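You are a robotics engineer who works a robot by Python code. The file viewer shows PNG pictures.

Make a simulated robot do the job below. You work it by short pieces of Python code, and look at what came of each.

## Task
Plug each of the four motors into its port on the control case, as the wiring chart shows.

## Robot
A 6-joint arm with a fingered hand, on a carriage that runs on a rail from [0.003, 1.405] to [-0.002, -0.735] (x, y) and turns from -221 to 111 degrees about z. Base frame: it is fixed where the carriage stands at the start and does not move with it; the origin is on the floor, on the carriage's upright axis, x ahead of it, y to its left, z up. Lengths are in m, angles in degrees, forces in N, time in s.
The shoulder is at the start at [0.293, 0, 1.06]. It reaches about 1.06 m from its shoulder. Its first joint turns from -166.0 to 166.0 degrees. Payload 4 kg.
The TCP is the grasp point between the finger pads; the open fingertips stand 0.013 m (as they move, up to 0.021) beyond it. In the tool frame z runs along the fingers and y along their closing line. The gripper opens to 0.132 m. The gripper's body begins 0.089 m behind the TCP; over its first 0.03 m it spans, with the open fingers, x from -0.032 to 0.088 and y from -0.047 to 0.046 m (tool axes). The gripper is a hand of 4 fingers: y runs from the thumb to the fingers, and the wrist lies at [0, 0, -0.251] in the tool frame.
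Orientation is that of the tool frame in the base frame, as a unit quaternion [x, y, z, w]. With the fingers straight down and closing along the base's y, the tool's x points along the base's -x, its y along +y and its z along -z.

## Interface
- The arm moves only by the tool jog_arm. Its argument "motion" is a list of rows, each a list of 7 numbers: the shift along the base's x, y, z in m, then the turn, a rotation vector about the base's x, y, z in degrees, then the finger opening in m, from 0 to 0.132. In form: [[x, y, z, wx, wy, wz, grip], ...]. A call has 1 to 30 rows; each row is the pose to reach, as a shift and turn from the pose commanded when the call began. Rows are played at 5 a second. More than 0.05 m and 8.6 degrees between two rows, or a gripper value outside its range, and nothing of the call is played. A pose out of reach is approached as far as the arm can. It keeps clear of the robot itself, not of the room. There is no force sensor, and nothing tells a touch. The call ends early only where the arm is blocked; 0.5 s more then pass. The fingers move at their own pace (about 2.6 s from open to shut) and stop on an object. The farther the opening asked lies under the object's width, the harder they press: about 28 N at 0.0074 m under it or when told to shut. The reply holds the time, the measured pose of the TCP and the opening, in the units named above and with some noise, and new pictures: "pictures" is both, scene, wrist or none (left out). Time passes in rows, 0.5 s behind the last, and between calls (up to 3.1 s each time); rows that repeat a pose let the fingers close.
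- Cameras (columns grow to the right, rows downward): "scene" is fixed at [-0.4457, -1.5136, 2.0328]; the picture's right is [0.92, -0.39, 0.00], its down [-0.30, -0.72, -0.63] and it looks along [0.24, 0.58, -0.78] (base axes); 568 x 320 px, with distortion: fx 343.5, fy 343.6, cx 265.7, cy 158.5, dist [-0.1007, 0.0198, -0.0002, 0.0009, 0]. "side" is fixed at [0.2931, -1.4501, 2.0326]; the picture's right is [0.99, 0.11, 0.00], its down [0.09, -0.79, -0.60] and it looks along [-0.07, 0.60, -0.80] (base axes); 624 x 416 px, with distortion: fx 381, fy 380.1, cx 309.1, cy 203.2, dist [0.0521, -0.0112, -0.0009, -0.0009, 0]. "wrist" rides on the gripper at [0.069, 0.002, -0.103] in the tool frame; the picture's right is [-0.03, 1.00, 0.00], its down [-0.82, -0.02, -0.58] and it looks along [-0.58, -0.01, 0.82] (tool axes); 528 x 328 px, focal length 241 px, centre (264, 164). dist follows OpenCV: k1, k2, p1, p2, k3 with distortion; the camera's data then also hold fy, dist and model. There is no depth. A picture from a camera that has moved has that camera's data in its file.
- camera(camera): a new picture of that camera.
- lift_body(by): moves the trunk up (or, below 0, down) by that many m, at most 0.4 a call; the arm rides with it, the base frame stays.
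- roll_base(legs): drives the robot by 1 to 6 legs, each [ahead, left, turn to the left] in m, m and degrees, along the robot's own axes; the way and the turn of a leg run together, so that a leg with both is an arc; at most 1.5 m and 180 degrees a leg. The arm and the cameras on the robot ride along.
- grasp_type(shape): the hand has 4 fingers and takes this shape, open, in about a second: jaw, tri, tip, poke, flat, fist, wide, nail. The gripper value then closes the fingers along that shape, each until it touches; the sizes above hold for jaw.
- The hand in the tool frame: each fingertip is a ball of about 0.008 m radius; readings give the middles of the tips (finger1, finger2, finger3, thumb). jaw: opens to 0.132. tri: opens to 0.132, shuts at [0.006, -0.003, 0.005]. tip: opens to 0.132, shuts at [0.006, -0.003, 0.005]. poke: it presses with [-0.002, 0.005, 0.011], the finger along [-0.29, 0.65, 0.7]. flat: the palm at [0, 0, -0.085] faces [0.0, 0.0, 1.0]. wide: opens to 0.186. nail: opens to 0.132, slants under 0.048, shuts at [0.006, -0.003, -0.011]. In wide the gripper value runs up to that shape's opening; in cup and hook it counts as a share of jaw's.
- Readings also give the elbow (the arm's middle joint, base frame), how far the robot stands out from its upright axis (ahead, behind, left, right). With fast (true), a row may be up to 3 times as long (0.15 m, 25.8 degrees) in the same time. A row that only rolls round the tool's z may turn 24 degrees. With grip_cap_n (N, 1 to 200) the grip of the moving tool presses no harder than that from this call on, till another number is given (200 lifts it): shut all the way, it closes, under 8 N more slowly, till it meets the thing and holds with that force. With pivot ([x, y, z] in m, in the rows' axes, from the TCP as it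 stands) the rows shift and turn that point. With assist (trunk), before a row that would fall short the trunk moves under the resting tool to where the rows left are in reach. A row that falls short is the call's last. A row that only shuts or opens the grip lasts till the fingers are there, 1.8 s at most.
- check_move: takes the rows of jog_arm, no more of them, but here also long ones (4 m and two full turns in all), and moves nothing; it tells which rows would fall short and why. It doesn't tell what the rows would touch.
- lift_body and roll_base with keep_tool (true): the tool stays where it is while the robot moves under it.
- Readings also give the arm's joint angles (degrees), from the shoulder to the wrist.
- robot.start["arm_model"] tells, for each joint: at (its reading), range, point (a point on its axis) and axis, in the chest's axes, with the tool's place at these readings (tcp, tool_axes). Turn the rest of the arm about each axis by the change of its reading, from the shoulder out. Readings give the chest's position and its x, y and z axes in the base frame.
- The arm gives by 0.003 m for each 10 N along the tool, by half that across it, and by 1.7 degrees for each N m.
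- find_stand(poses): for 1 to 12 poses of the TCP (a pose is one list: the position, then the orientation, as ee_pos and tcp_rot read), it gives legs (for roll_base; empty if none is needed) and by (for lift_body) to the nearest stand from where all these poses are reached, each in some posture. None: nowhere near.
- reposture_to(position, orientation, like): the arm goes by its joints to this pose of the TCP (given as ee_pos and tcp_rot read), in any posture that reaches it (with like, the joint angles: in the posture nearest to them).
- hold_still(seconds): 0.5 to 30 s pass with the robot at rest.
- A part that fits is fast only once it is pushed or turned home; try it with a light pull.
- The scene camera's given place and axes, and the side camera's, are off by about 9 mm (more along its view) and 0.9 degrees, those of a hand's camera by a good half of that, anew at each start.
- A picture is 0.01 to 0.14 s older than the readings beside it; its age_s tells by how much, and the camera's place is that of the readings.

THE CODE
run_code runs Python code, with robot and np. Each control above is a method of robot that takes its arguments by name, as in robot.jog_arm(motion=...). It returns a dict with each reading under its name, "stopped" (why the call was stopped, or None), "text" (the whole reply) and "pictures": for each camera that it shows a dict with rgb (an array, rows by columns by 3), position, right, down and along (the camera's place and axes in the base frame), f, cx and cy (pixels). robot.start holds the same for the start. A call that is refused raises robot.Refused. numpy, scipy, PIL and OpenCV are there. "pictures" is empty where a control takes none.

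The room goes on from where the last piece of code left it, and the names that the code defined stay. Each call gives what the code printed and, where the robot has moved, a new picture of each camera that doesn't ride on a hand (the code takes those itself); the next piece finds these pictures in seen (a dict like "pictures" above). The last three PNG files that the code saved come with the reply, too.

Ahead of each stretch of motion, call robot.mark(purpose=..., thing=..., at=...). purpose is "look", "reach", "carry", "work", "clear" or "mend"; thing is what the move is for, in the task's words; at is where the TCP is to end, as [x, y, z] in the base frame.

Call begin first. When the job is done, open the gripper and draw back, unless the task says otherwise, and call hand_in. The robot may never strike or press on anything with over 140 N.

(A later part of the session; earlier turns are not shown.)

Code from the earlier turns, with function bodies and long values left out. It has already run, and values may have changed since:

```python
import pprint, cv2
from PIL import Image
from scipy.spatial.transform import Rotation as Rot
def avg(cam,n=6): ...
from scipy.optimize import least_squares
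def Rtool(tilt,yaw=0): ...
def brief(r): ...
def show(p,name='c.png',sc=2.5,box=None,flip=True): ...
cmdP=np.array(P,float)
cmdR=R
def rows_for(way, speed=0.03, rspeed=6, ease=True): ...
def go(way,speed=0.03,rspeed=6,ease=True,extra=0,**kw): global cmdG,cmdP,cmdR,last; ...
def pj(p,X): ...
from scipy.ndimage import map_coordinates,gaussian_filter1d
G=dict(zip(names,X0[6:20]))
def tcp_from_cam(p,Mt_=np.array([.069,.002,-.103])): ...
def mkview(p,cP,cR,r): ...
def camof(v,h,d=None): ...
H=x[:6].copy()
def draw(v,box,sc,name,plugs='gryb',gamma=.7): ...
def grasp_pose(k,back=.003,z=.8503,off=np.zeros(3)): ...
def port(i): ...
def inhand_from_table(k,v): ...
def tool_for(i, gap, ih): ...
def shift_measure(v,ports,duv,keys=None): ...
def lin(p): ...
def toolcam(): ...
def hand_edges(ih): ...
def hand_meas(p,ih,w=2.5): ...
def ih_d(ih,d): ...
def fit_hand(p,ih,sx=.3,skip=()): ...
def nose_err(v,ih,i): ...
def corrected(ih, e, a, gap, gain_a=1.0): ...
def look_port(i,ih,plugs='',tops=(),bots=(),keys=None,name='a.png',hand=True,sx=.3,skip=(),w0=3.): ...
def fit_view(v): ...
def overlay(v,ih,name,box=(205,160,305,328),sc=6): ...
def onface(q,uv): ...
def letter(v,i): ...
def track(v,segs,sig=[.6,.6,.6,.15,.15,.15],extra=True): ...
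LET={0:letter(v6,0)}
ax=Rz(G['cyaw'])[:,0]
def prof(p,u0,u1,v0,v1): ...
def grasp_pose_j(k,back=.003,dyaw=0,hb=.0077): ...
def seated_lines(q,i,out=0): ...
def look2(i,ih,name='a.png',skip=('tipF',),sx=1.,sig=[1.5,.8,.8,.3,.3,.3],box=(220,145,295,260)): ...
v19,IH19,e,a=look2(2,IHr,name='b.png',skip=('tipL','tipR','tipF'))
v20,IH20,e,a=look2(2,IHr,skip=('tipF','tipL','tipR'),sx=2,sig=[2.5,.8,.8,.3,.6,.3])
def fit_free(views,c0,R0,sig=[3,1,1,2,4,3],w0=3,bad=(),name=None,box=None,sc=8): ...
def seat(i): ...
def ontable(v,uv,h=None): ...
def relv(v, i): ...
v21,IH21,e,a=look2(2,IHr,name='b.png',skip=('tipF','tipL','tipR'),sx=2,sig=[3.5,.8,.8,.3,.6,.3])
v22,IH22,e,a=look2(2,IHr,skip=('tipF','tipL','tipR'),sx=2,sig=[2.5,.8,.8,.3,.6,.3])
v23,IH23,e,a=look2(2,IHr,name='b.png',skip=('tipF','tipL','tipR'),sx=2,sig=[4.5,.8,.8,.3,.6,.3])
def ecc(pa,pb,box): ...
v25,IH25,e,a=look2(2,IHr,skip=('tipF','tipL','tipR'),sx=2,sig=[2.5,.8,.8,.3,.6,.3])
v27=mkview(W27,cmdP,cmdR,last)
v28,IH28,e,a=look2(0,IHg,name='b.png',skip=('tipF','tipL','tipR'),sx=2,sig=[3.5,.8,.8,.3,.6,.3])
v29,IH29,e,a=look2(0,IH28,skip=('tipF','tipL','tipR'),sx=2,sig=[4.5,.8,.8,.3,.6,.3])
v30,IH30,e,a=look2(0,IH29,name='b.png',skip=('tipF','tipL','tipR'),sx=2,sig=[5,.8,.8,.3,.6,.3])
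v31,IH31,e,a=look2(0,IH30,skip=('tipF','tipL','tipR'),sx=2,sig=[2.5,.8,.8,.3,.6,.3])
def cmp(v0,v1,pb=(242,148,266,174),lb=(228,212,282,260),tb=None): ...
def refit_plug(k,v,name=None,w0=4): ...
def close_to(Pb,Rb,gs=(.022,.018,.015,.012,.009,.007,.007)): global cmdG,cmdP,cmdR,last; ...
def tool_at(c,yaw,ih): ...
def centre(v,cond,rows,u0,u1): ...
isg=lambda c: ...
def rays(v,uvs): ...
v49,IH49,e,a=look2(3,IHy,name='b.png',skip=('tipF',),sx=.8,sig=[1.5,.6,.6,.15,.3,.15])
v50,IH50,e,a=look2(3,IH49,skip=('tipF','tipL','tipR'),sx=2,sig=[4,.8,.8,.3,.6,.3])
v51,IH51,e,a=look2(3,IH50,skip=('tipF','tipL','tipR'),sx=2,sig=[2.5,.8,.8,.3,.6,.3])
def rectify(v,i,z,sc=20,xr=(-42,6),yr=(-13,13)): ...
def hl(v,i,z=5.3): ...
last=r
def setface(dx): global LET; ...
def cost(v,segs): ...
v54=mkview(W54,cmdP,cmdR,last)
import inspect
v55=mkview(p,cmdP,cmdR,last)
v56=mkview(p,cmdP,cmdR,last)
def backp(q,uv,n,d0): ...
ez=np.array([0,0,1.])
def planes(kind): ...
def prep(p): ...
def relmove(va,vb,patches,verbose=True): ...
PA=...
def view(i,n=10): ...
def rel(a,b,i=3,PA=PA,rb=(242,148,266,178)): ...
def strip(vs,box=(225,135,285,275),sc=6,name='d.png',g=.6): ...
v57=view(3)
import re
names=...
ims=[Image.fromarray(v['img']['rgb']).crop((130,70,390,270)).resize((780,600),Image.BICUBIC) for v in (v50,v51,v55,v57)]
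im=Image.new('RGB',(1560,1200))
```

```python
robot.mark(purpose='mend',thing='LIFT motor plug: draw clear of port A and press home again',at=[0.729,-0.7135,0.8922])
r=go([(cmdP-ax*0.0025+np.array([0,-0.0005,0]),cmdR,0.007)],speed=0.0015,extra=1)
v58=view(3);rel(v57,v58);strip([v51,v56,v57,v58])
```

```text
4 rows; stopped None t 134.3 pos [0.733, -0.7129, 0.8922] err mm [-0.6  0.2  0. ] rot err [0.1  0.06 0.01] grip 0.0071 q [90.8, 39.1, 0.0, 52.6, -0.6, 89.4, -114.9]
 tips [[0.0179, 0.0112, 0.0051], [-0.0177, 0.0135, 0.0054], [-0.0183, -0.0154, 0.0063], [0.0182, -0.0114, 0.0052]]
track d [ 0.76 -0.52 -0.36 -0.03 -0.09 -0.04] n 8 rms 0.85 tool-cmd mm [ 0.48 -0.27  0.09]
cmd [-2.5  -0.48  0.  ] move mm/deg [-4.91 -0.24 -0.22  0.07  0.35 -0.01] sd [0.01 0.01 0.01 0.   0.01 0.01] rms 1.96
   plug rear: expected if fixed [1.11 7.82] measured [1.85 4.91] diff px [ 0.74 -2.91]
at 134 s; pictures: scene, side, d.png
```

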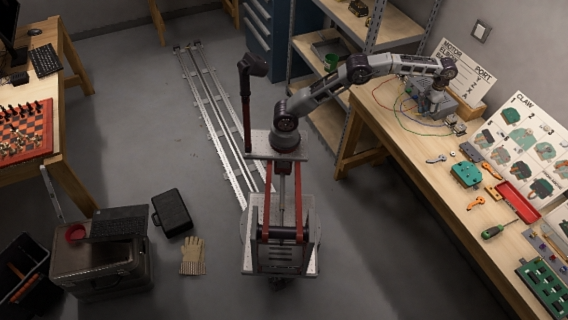

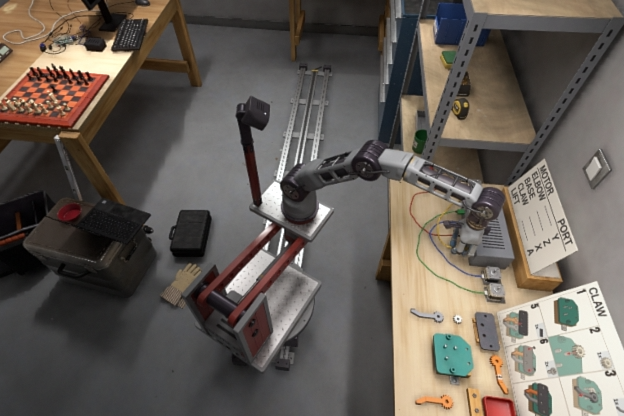

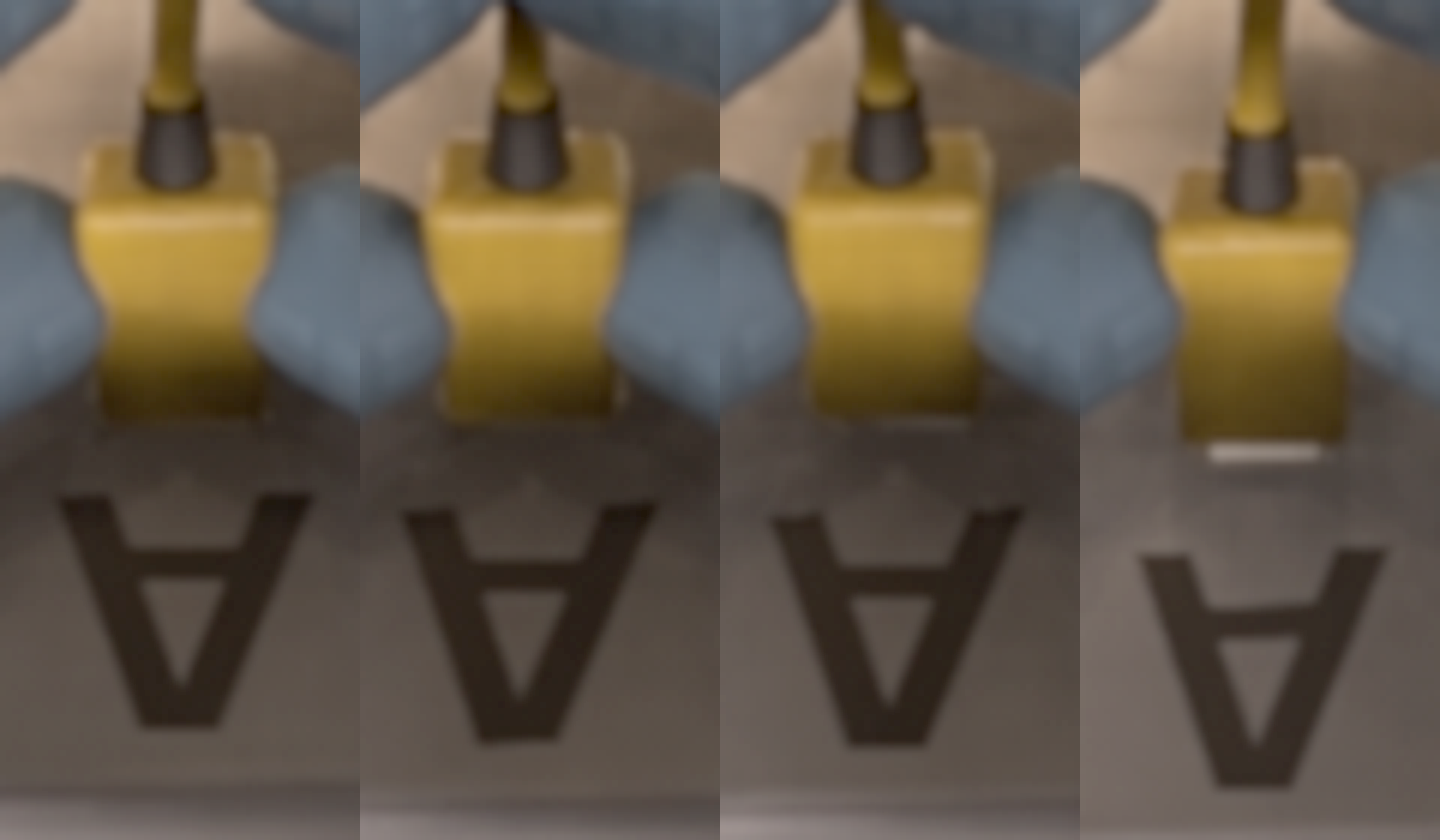

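```python
for k,i in [('v7',0),('v8',0),('v9',0),('v10',0),('v26',0),('v27',0),('v28',0),('v29',0),('v30',0),('v31',0),('v19',2),('v20',2),('v21',2),('v22',2),('v23',2),('v24',2),('v25',2),('v40',1),('v41',1),('v42',1),('v49',3),('v50',3),('v51',3),('v54',3),('v55',3),('v56',3),('v57',3),('v58',3)]:
    v=globals()[k];q=camof(v,H)
    im,xs,ys=rectify(v,i,5.3,14);Yl=im.astype(float)@[.299,.587,.114]
    pr=Yl[:,np.abs(ys)<5].mean(1);hp=gaussian_filter1d(pr,5)-gaussian_filter1d(pr,16);m=(xs>-33)&(xs<-21)
    print(k,i,'tool x',round(q['tP'][0]*1e3,1),'lag',round((q['tP']-v['cP'])[0]*1e3,1),'hl',round(float(xs[m][np.argmax(hp[m])]),2))
strip([v27,v28,v29,v30,v31],box=(225,125,285,275),name='c.png')
strip([v19,v20,v21,v22,v23,v25],box=(228,125,282,275),name='d.png')
show(v58['img'],'e.png',2.5,None,False)
```

```text
v7 0 tool x 730.8 lag -0.6 hl -28.64
v8 0 tool x 736.1 lag -0.9 hl -30.36
v9 0 tool x 742.0 lag -3.6 hl -24.07
v10 0 tool x 741.9 lag 0.7 hl -23.93
v26 0 tool x 738.3 lag -1.7 hl -29.86
v27 0 tool x 740.2 lag 0.4 hl -28.21
v28 0 tool x 742.2 lag -1.8 hl -25.86
v29 0 tool x 745.6 lag -2.9 hl -23.86
v30 0 tool x 747.4 lag -3.1 hl -23.86
v31 0 tool x 745.9 lag 0.2 hl -23.86
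v19 2 tool x 736.3 lag -1.0 hl -31.43
v20 2 tool x 743.0 lag -3.2 hl -24.43
v21 2 tool x 743.8 lag -3.8 hl -23.57
v22 2 tool x 742.9 lag -0.5 hl -23.86
v23 2 tool x 743.7 lag -5.5 hl -23.86
v24 2 tool x 742.5 lag -0.3 hl -24.0
v25 2 tool x 742.1 lag 0.5 hl -23.86
v40 1 tool x 734.6 lag -0.7 hl -32.36
v41 1 tool x 742.8 lag -3.6 hl -23.57
v42 1 tool x 741.9 lag 1.3 hl -23.5
v49 3 tool x 733.8 lag -1.0 hl -32.43
v50 3 tool x 742.0 lag -3.8 hl -24.0
v51 3 tool x 740.8 lag 0.9 hl -23.93
v54 3 tool x 740.0 lag -0.5 hl -24.64
v55 3 tool x 741.8 lag 1.2 hl -23.21
v56 3 tool x 740.1 lag 2.0 hl -25.07
v57 3 tool x 738.6 lag 2.5 hl -26.79
v58 3 tool x 734.1 lag 0.5 hl -28.57
at 134 s; pictures: c.png, d.png, e.png
```

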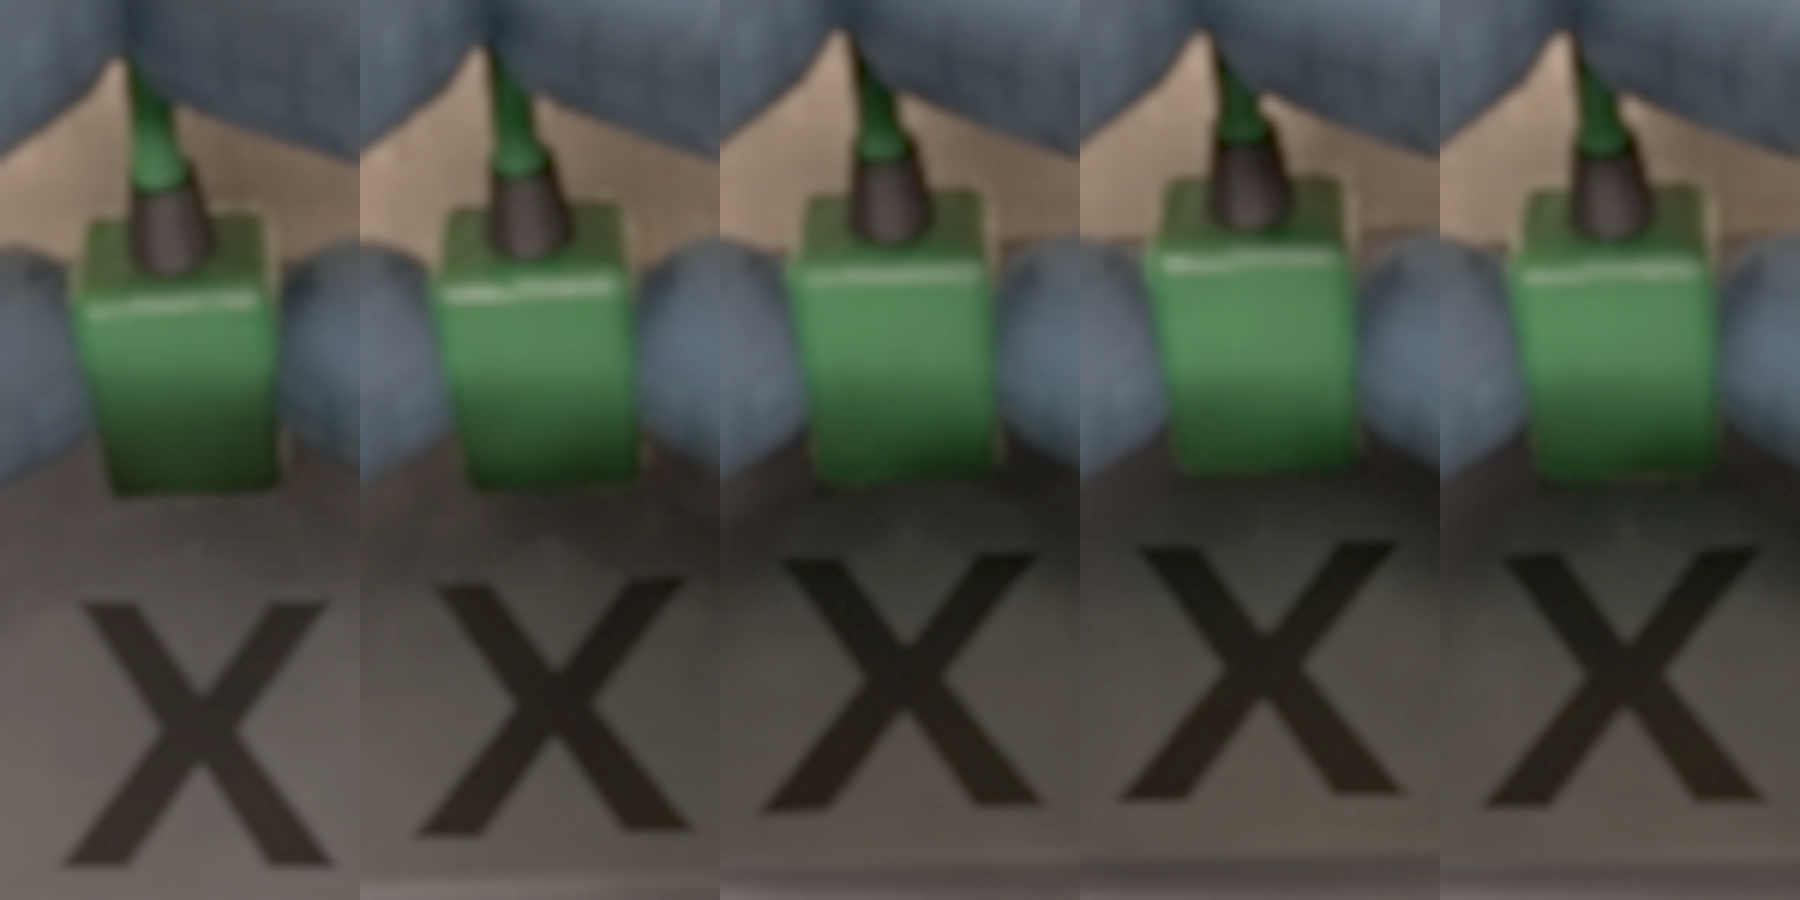

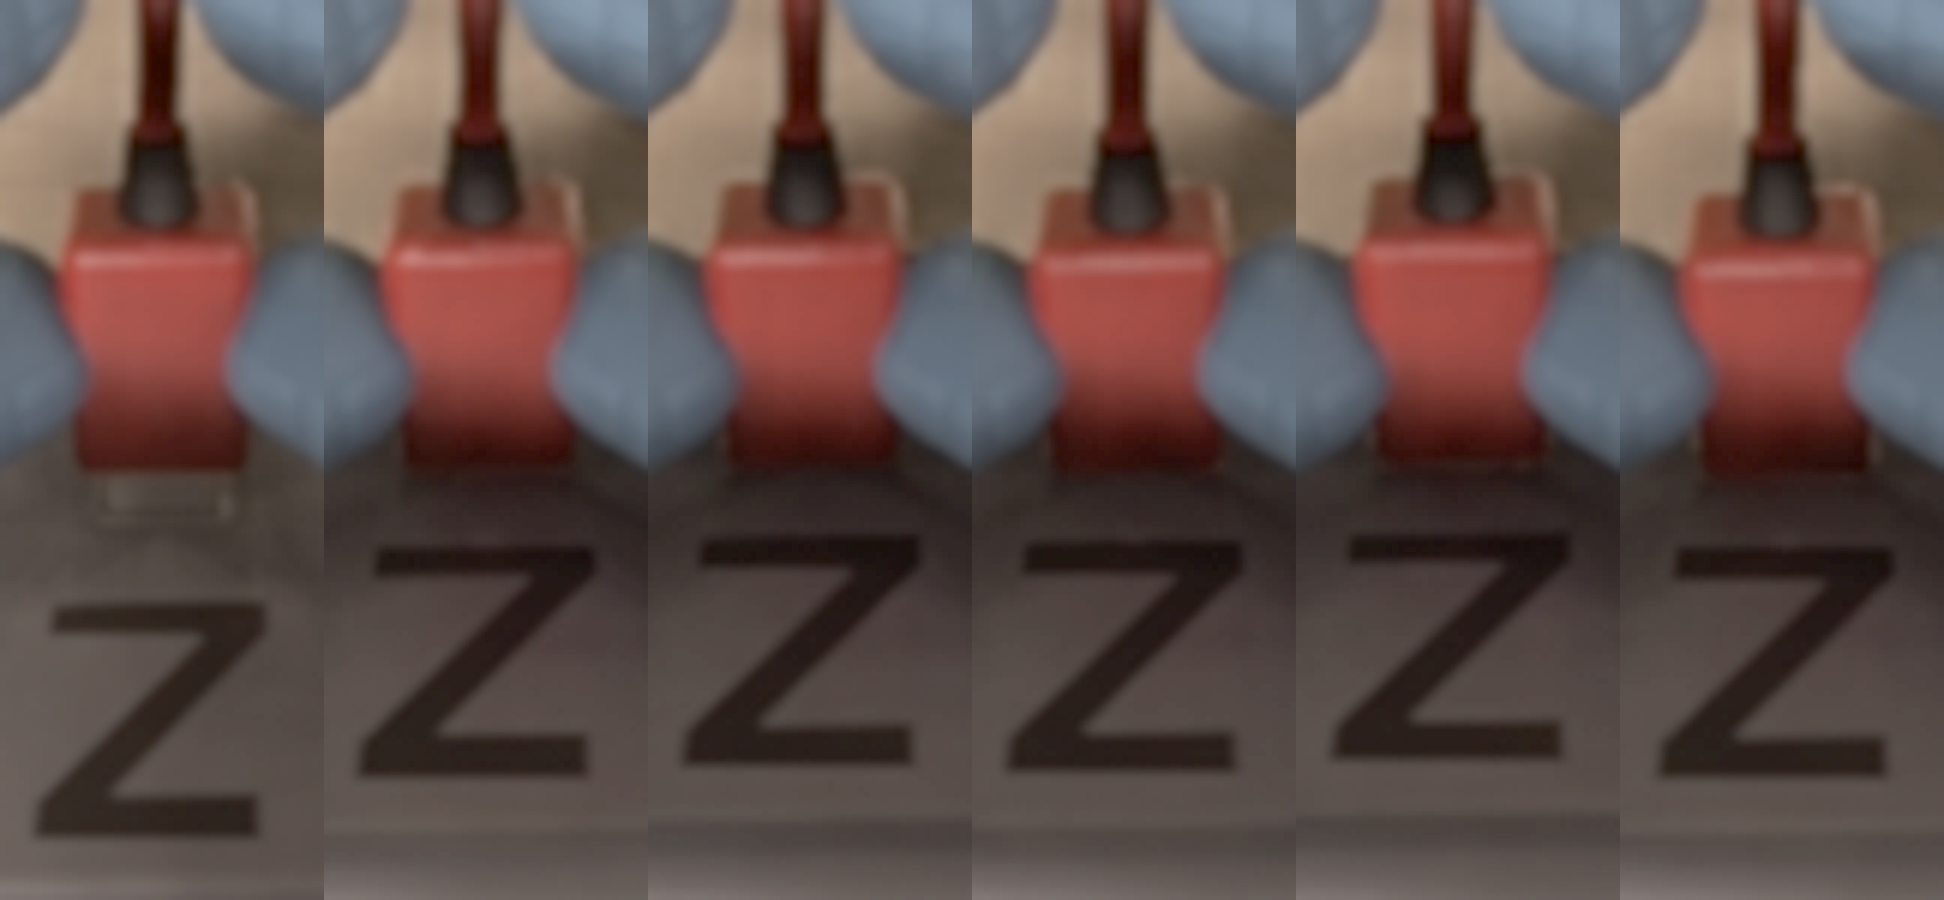

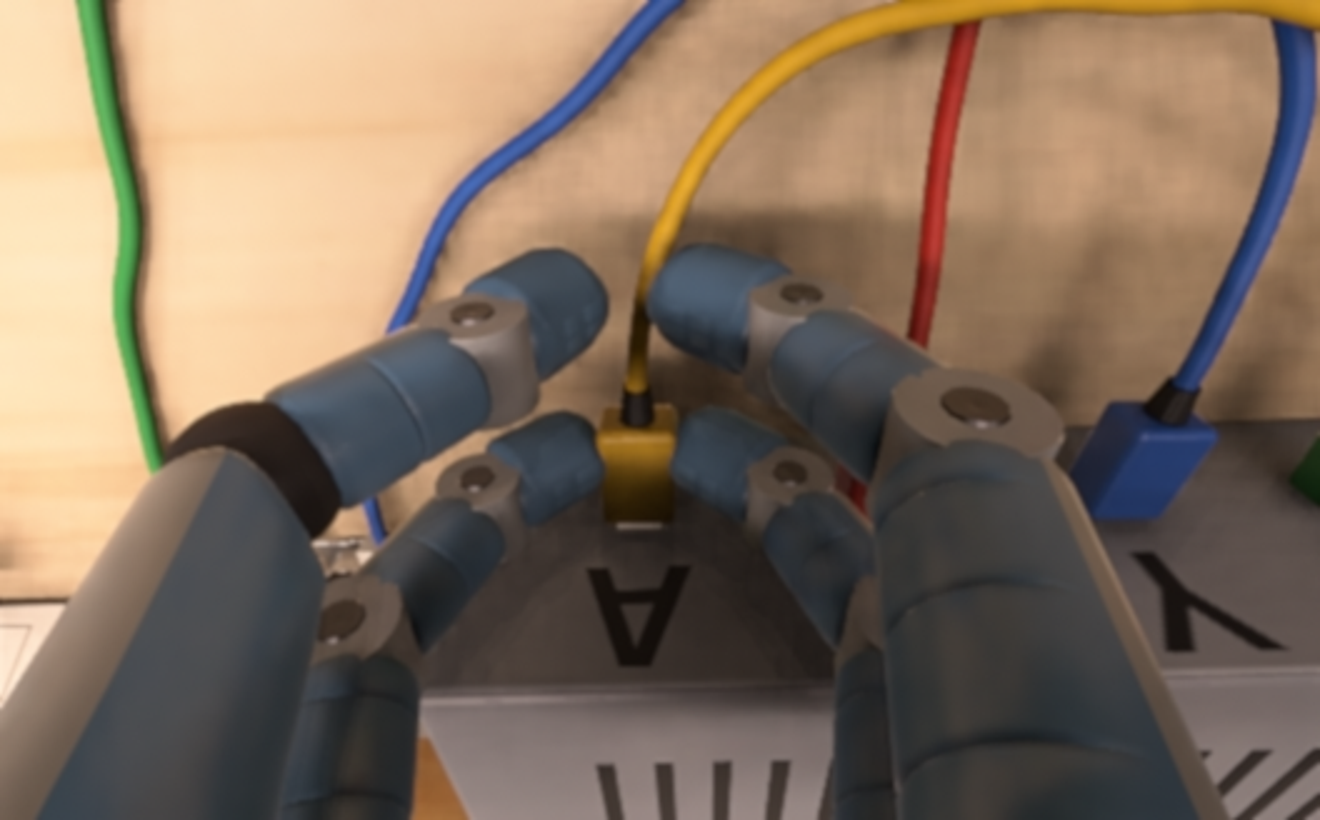

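```python
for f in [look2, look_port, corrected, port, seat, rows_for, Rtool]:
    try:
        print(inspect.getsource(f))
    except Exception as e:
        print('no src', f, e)
print('IH49',IH49,'\nIH50',IH50)
r=robot.camera(camera='wrist');print({k:r[k] for k in r if k not in('pictures','text')})
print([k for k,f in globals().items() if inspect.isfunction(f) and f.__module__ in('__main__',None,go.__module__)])
```

```text
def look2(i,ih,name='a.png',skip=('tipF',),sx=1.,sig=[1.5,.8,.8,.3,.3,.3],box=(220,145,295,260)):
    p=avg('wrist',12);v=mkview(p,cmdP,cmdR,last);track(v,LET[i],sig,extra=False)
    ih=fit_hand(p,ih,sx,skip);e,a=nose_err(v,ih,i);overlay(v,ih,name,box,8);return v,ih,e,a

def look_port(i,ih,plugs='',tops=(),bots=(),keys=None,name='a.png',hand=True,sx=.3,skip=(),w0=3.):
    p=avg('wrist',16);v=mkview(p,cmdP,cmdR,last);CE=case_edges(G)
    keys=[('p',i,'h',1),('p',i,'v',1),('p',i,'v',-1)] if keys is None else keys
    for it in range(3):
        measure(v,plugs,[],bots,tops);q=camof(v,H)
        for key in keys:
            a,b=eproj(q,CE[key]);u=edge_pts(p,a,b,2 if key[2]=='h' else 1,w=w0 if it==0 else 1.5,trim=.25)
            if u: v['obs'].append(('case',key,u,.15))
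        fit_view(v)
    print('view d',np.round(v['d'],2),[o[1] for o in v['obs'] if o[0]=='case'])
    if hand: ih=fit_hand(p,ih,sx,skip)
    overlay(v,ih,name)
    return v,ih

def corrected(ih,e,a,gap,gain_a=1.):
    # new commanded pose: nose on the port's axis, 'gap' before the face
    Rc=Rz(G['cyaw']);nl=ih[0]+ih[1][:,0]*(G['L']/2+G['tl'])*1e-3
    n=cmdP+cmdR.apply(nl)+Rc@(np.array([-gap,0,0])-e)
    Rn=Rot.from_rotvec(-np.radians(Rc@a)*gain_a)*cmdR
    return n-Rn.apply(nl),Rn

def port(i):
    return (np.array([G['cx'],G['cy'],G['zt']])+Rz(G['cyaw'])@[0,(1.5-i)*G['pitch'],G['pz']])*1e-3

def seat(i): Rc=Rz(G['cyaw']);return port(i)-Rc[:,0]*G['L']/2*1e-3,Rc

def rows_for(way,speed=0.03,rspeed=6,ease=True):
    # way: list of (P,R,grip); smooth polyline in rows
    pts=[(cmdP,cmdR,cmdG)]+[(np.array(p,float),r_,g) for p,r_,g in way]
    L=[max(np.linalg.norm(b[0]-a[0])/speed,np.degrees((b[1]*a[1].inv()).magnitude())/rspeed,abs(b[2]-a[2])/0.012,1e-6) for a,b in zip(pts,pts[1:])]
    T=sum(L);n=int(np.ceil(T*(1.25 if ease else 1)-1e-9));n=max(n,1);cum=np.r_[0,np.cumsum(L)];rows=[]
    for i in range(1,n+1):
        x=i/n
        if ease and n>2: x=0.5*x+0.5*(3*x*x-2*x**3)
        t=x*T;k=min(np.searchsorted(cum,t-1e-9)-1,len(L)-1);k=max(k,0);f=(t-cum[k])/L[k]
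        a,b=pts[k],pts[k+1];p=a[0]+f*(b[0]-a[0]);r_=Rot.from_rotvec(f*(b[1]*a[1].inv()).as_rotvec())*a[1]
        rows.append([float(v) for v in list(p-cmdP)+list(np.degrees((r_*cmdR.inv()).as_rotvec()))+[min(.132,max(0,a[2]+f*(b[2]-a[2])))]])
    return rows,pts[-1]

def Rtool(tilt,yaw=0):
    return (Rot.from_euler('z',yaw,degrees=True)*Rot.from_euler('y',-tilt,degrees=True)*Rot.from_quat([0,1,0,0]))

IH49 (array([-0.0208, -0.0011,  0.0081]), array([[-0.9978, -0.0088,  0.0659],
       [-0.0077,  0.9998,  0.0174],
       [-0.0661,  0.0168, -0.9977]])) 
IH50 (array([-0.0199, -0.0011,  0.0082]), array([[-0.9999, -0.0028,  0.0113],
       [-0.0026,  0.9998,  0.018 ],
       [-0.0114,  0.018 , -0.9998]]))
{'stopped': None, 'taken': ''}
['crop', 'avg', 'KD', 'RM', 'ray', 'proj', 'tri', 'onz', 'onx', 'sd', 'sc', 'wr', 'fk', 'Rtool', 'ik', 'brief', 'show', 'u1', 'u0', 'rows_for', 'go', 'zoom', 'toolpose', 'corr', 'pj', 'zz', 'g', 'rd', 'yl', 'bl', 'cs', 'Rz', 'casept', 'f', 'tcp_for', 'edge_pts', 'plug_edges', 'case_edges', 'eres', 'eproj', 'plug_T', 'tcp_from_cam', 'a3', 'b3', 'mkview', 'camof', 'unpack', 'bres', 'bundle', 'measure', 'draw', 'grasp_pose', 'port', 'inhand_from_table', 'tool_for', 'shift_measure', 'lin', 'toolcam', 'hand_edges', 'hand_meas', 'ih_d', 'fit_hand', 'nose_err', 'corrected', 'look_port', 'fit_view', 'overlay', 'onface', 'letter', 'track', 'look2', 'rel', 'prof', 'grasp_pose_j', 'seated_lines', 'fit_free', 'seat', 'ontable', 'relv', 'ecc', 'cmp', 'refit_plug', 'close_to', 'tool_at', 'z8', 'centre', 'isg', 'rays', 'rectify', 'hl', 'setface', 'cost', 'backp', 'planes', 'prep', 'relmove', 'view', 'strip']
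at 134 s; pictures: none, as the robot has not moved
```

```python
q=camof(v58,H);Pc,Rc=seat(3);Pc=Pc-ax*0.0045
ih0=(q['tR'].T@(Pc-q['tP']),q['tR'].T@Rc);print(ih0)
v58b,IH58,e,a=look2(3,ih0,'a.png',skip=('tipF','tipL','tipR'))
print(IH58,e,a)
```

```text
(array([-0.0245, -0.0012,  0.0086]), array([[-0.9996,  0.0198,  0.0207],
       [ 0.0198,  0.9998,  0.0002],
       [-0.0207,  0.0006, -0.9998]]))
track d [ 0.87 -0.49 -0.52 -0.1  -0.24 -0.12] n 8 rms 0.64 tool-cmd mm [ 0.59 -0.24 -0.07]
in-hand change (mm, deg; +pitch = nose down) [-0.29  0.63 -0.21  0.13 -1.82 -0.43] rms 0.91 ['front', 'sideL', 'rearL', 'rearR', 'rtop']
nose - port (mm) [4.3  0.42 0.43] angles [ 0.05 -1.97 -0.51]
(array([-0.0242, -0.0006,  0.0089]), array([[-0.9985,  0.0124,  0.0524],
       [ 0.0122,  0.9999, -0.0025],
       [-0.0525, -0.0018, -0.9986]])) [0.0043 0.0004 0.0004] [ 0.0499 -1.9746 -0.5102]
at 134 s; pictures: a.png
```

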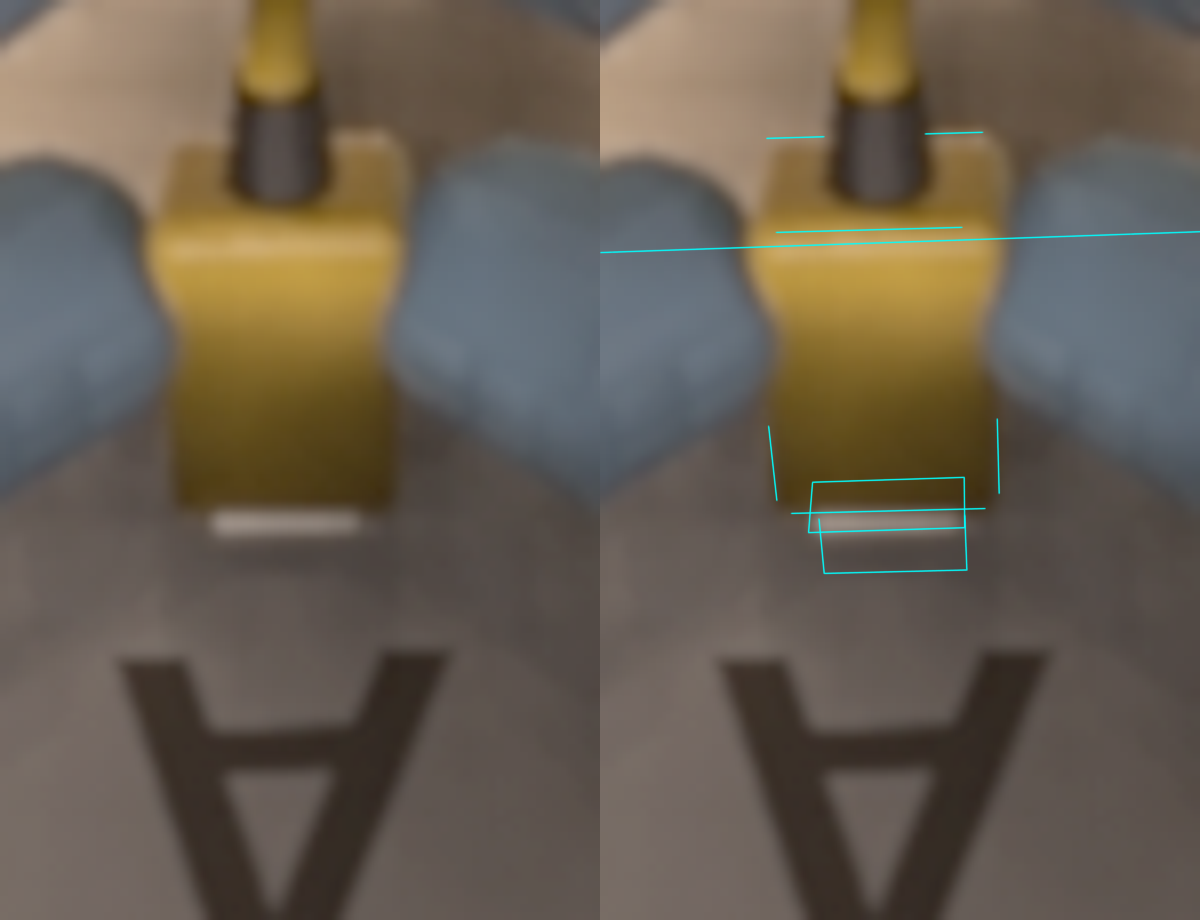

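```python
r=go([(cmdP-ax*0.0056+np.array([0,-0.0004,-0.0004]),cmdR,0.007)],speed=0.002,extra=1)
v59,IH59,e,a=look2(3,IH58,'a.png')
strip([v58b,v59],box=(215,125,295,275))
```

```text
5 rows; stopped None t 135.6 pos [0.7269, -0.713, 0.8921] err mm [-1.1  0.4  0.3] rot err [-0.01  0.18  0.24] grip 0.0066 q [91.0, 38.3, 0.0, 54.1, -0.6, 88.8, -115.2]
 tips [[0.0179, 0.0112, 0.0051], [-0.0182, 0.0125, 0.0051], [-0.0178, -0.0123, 0.0062], [0.0182, -0.0114, 0.0052]]
track d [ 0.73 -1.11  0.01 -0.04  0.02  0.07] n 8 rms 0.77 tool-cmd mm [ 0.65 -0.72  0.67]
in-hand change (mm, deg; +pitch = nose down) [ 0.69  0.39  0.1   0.17  0.49 -0.24] rms 0.75 ['tipL', 'tipR', 'front', 'sideL', 'rearL', 'sideR']
nose - port (mm) [-0.58  0.09  0.48] angles [ 0.27 -1.19 -0.45]
at 136 s; pictures: scene, side, a.png, d.png
```

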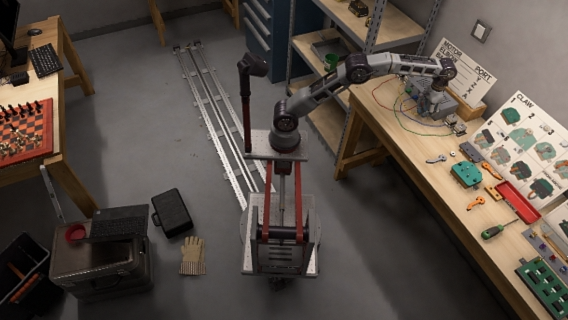

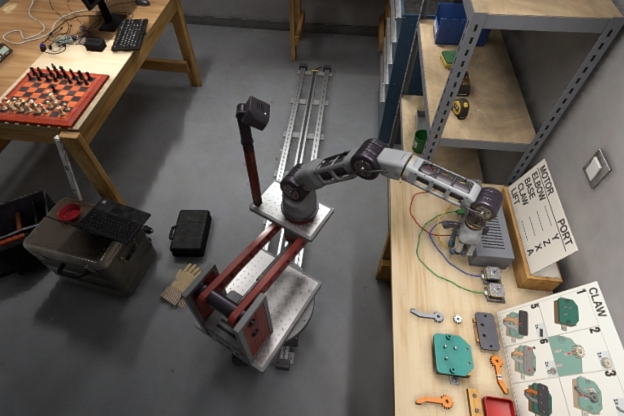

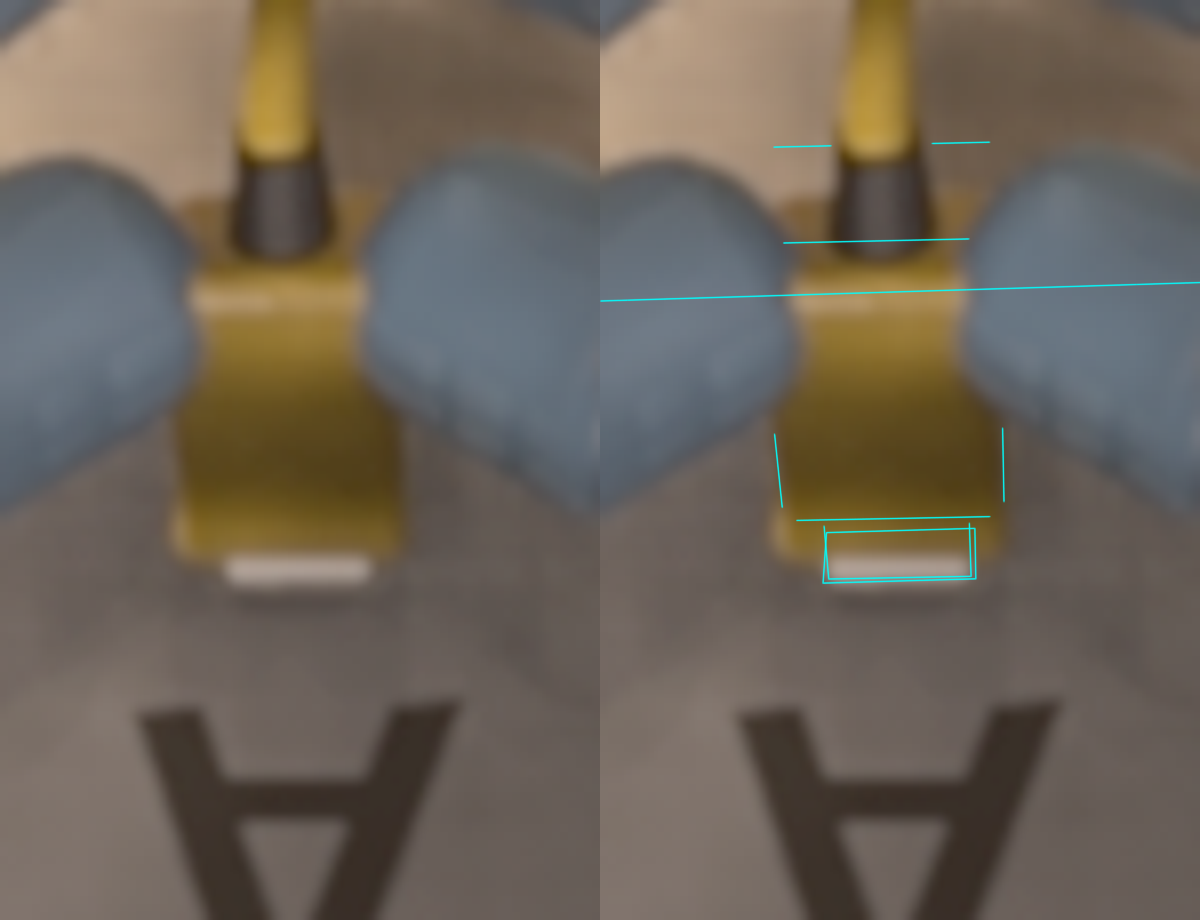

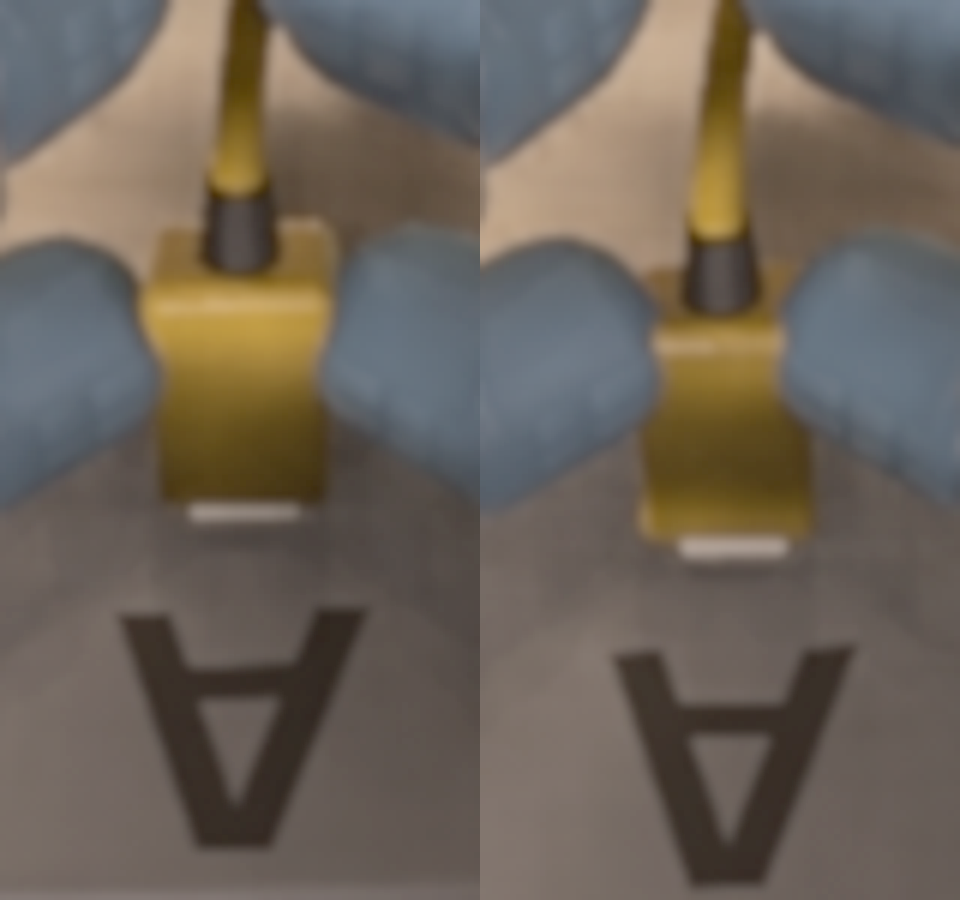

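```python
im,xs,ys=rectify(v59,3,5.3,14);Yl=im.astype(float)@[.299,.587,.114]
pr=Yl[:,np.abs(ys)<4].mean(1);hp=gaussian_filter1d(pr,5)-gaussian_filter1d(pr,16);m=(xs>-33)&(xs<-21);h59=float(xs[m][np.argmax(hp[m])]);print('hl',h59)
out=(-23.9-h59)*1e-3
Rg=Rtool(-4.0,-1.5)
far=port(3)-ax*(out+0.0165)+np.array([0,0.0006,0.0038])
Pg=far-Rg.apply([-0.018,-0.0007,0.005])-np.array([-0.0002,0.0004,0.0008])
print('out',out,'Pg',Pg,'now',cmdP)
robot.mark(purpose='mend',thing='LIFT motor plug: grip anew to press it home in port A',at=[float(x) for x in Pg])
rows=[]
for f_,g_ in [(0,.015),(0,.021),(0.08,.021),(.3,.021),(.6,.021),(.88,.021),(1,.021)]:
    rows.append([float(x) for x in list((Pg-cmdP)*f_)+list(np.degrees((Rg*cmdR.inv()).as_rotvec())*f_)+[g_]])
r=robot.jog_arm(motion=rows);last=r;cmdP,cmdR,cmdG=Pg,Rg,.021;brief(r);print(r['fingertips'])
v60=view(3);show(v60['img'],'c.png',4.5,(130,70,390,290),False)
```

```text
hl -29.642857142857494
out 0.0057428571428574954 Pg [ 0.7358 -0.7138  0.8924] now [ 0.728  -0.7134  0.8918]
{'stopped': None, 'time_s': 137.7, 'ee_pos': [0.7362, -0.7132, 0.8915], 'tcp_rot': [0.014, 0.999, 0.002, -0.033], 'grip_width': 0.0201, 'joint angles': [90.4, 41.8, 0.0, 47.9, -1.4, 93.9, -114.6]}
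[[0.0178, 0.0183, 0.0068], [-0.0177, 0.0184, 0.0064], [-0.0177, -0.0179, 0.0055], [0.0184, -0.0177, 0.0045]]
track d [ 0.68 -0.02 -0.76  0.02 -0.23 -0.05] n 8 rms 0.92 tool-cmd mm [ 0.65  0.31 -0.75]
at 138 s; pictures: scene, side, c.png
```

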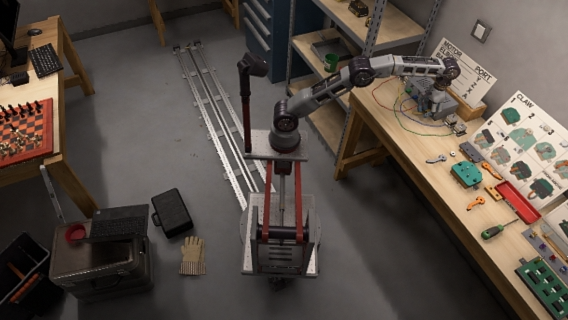

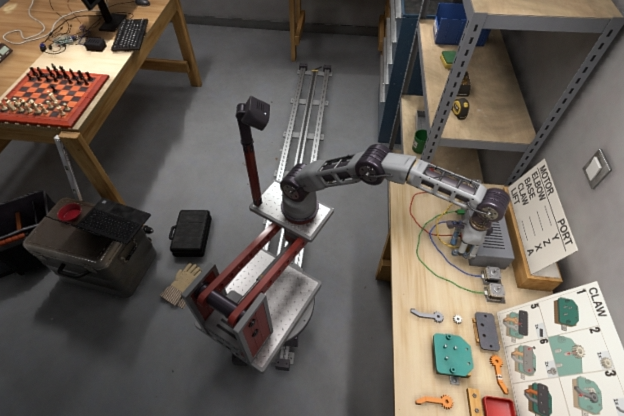

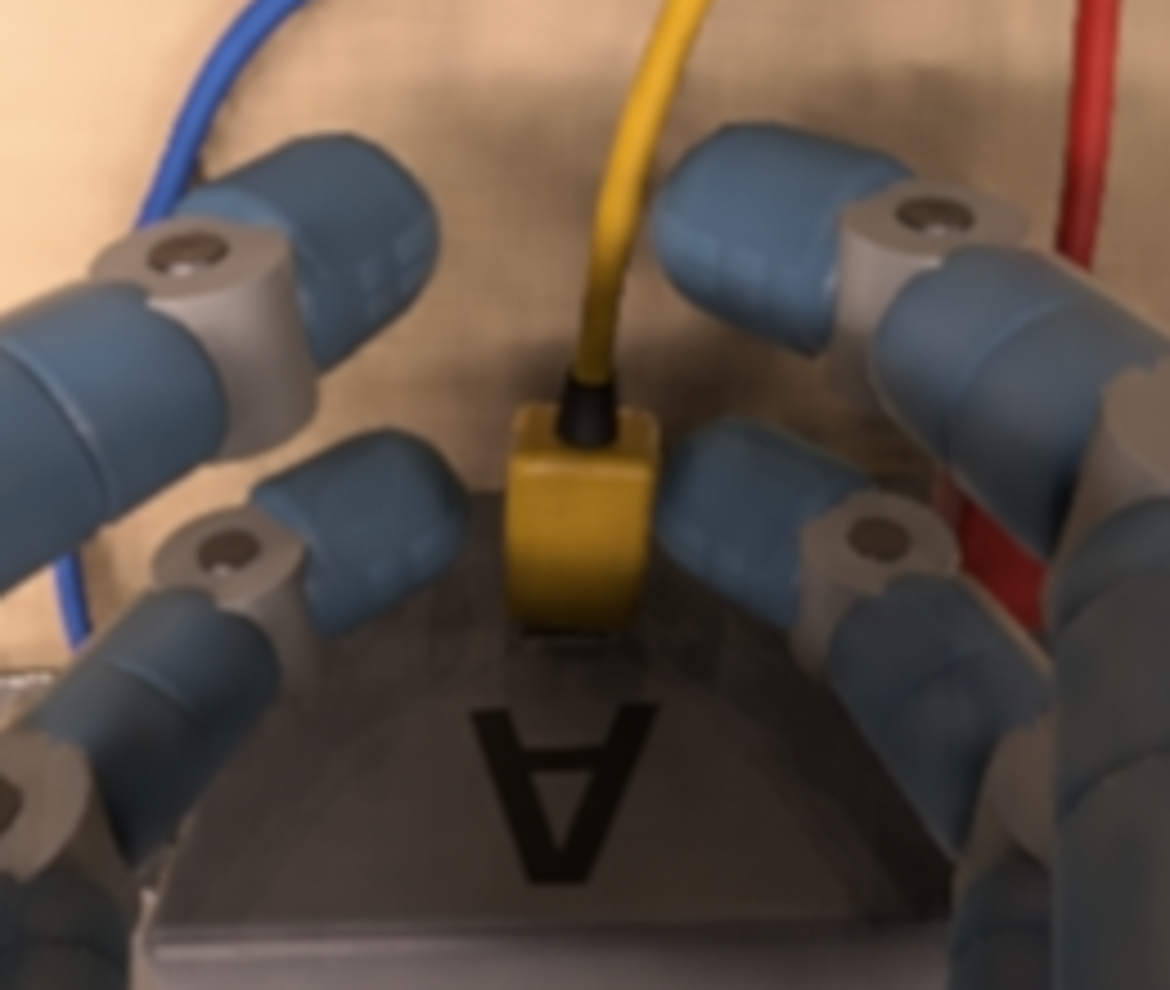

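```python
r=close_to(cmdP+np.array([0.0008,0,0.0005]),cmdR,gs=(.018,.015,.012,.009,.007,.007))
v61=view(3);show(v61['img'],'c.png',4.5,(130,70,390,290),False)
q=camof(v61,H);Pc,Rc=seat(3);Pc=Pc-ax*0.0047
ih0=(q['tR'].T@(Pc-q['tP']),q['tR'].T@Rc)
v61b,IH61,e,a=look2(3,ih0,'a.png',skip=('tipF','tipL','tipR'));print(IH61)
```

```text
{'stopped': None, 'time_s': 139.7, 'ee_pos': [0.7369, -0.7149, 0.8924], 'tcp_rot': [0.014, 0.999, 0.002, -0.033], 'grip_width': 0.0088, 'joint angles': [90.4, 42.2, 0.0, 47.0, -1.4, 94.4, -114.6]}
[[0.0176, 0.0041, 0.0012], [-0.0182, 0.0132, 0.0057], [-0.0178, -0.0138, 0.0055], [0.0189, -0.0042, 0.0022]]
track d [ 0.32  0.    0.3   0.03 -0.02 -0.05] n 8 rms 1.07 tool-cmd mm [ 0.75 -0.12  0.63]
track d [ 0.39  0.12  0.25  0.06 -0.   -0.26] n 8 rms 0.99 tool-cmd mm [ 0.81 -0.    0.58]
in-hand change (mm, deg; +pitch = nose down) [-0.18 -0.49 -0.02 -0.06  1.38  0.38] rms 0.36 ['sideL', 'rearL', 'rearR', 'rtop']
nose - port (mm) [ 4.14 -0.38 -0.59] angles [-0.02  1.39  0.18]
(array([-0.0213, -0.0012,  0.009 ]), array([[-0.9987,  0.027 ,  0.0438],
       [ 0.0272,  0.9996,  0.0049],
       [-0.0436,  0.0061, -0.999 ]]))
at 140 s; pictures: scene, side, c.png, a.png
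```

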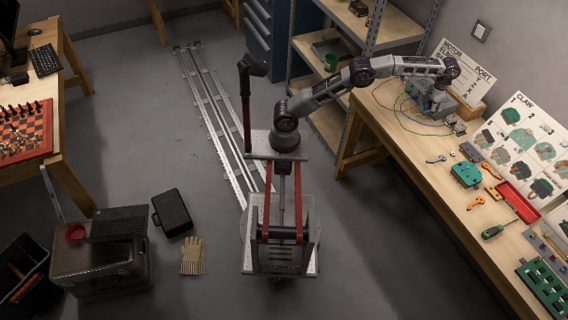

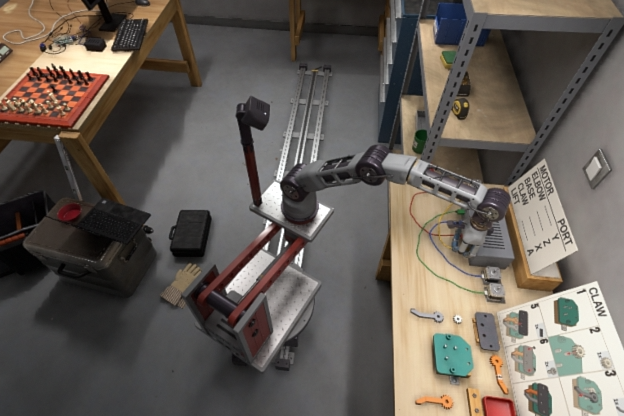

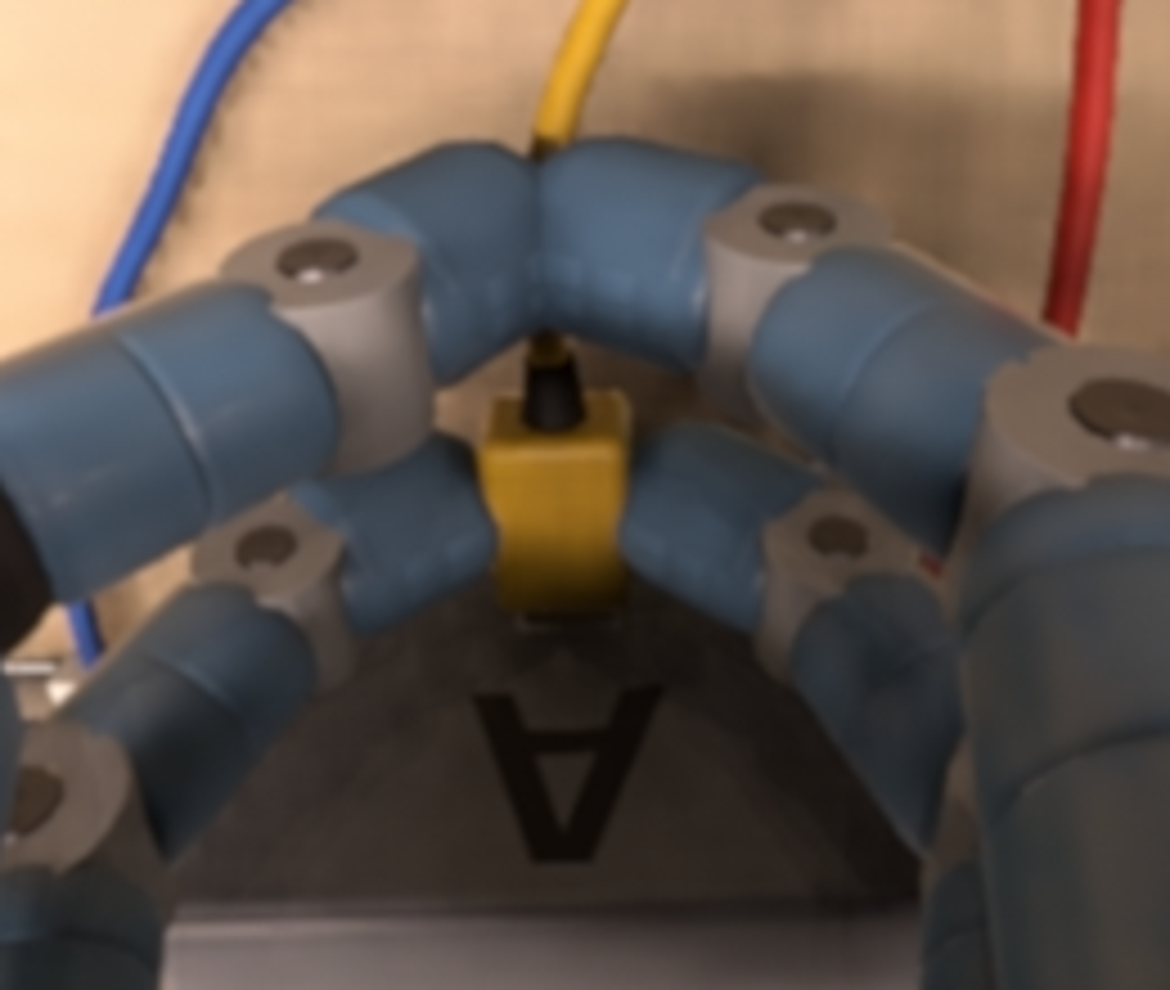

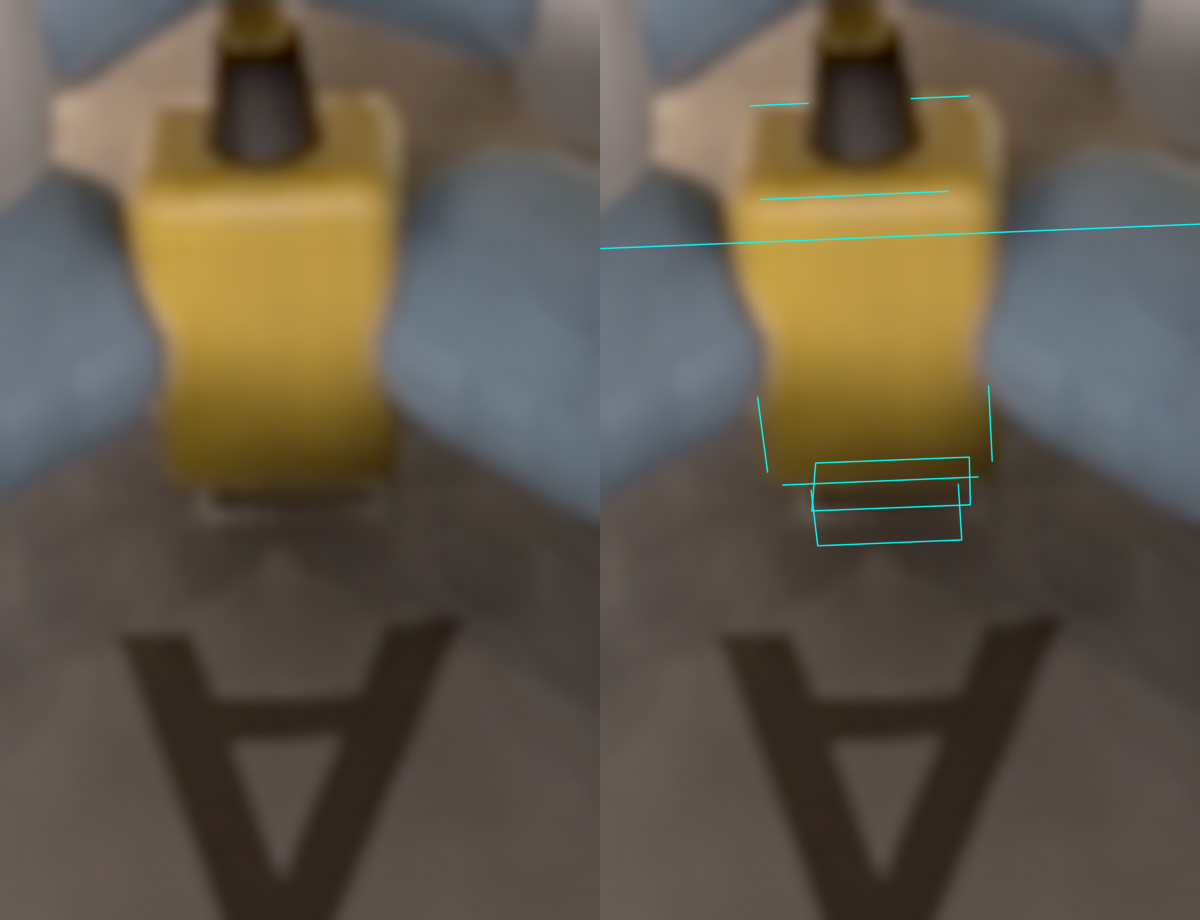

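```python
robot.mark(purpose='mend',thing='LIFT motor plug: draw clear of port A, then press home again',at=[float(x) for x in cmdP-ax*0.0056])
cmdG=0.0
r=go([(cmdP-ax*0.0056,cmdR,0.0)],speed=0.0018,extra=1)
v62,IH62,e,a=look2(3,IH61,'a.png')
show(v62['img'],'c.png',4.5,(130,70,390,290),False)
```

```text
5 rows; stopped None t 141.0 pos [0.7312, -0.7144, 0.8928] err mm [ 0.2 -0.7 -0.1] rot err [ 0.17 -0.33 -0.11] grip 0.0072 q [90.6, 41.0, 0.0, 49.3, -1.4, 93.2, -114.8]
 tips [[0.0172, 0.0027, 0.0009], [-0.0182, 0.0132, 0.0057], [-0.0178, -0.0138, 0.0055], [0.0189, -0.0035, 0.0021]]
track d [ 0.26 -0.68 -0.22  0.05 -0.02  0.08] n 8 rms 0.88 tool-cmd mm [ 0.54 -0.94 -0.09]
in-hand change (mm, deg; +pitch = nose down) [-0.08 -0.26  0.47  0.1  -0.84 -0.89] rms 0.51 ['tipL', 'front', 'sideL', 'rearL', 'sideR', 'rearR', 'rtop']
nose - port (mm) [-1.77 -1.67 -0.42] angles [ 0.04  0.49 -0.4 ]
at 141 s; pictures: scene, side, a.png, c.png
```

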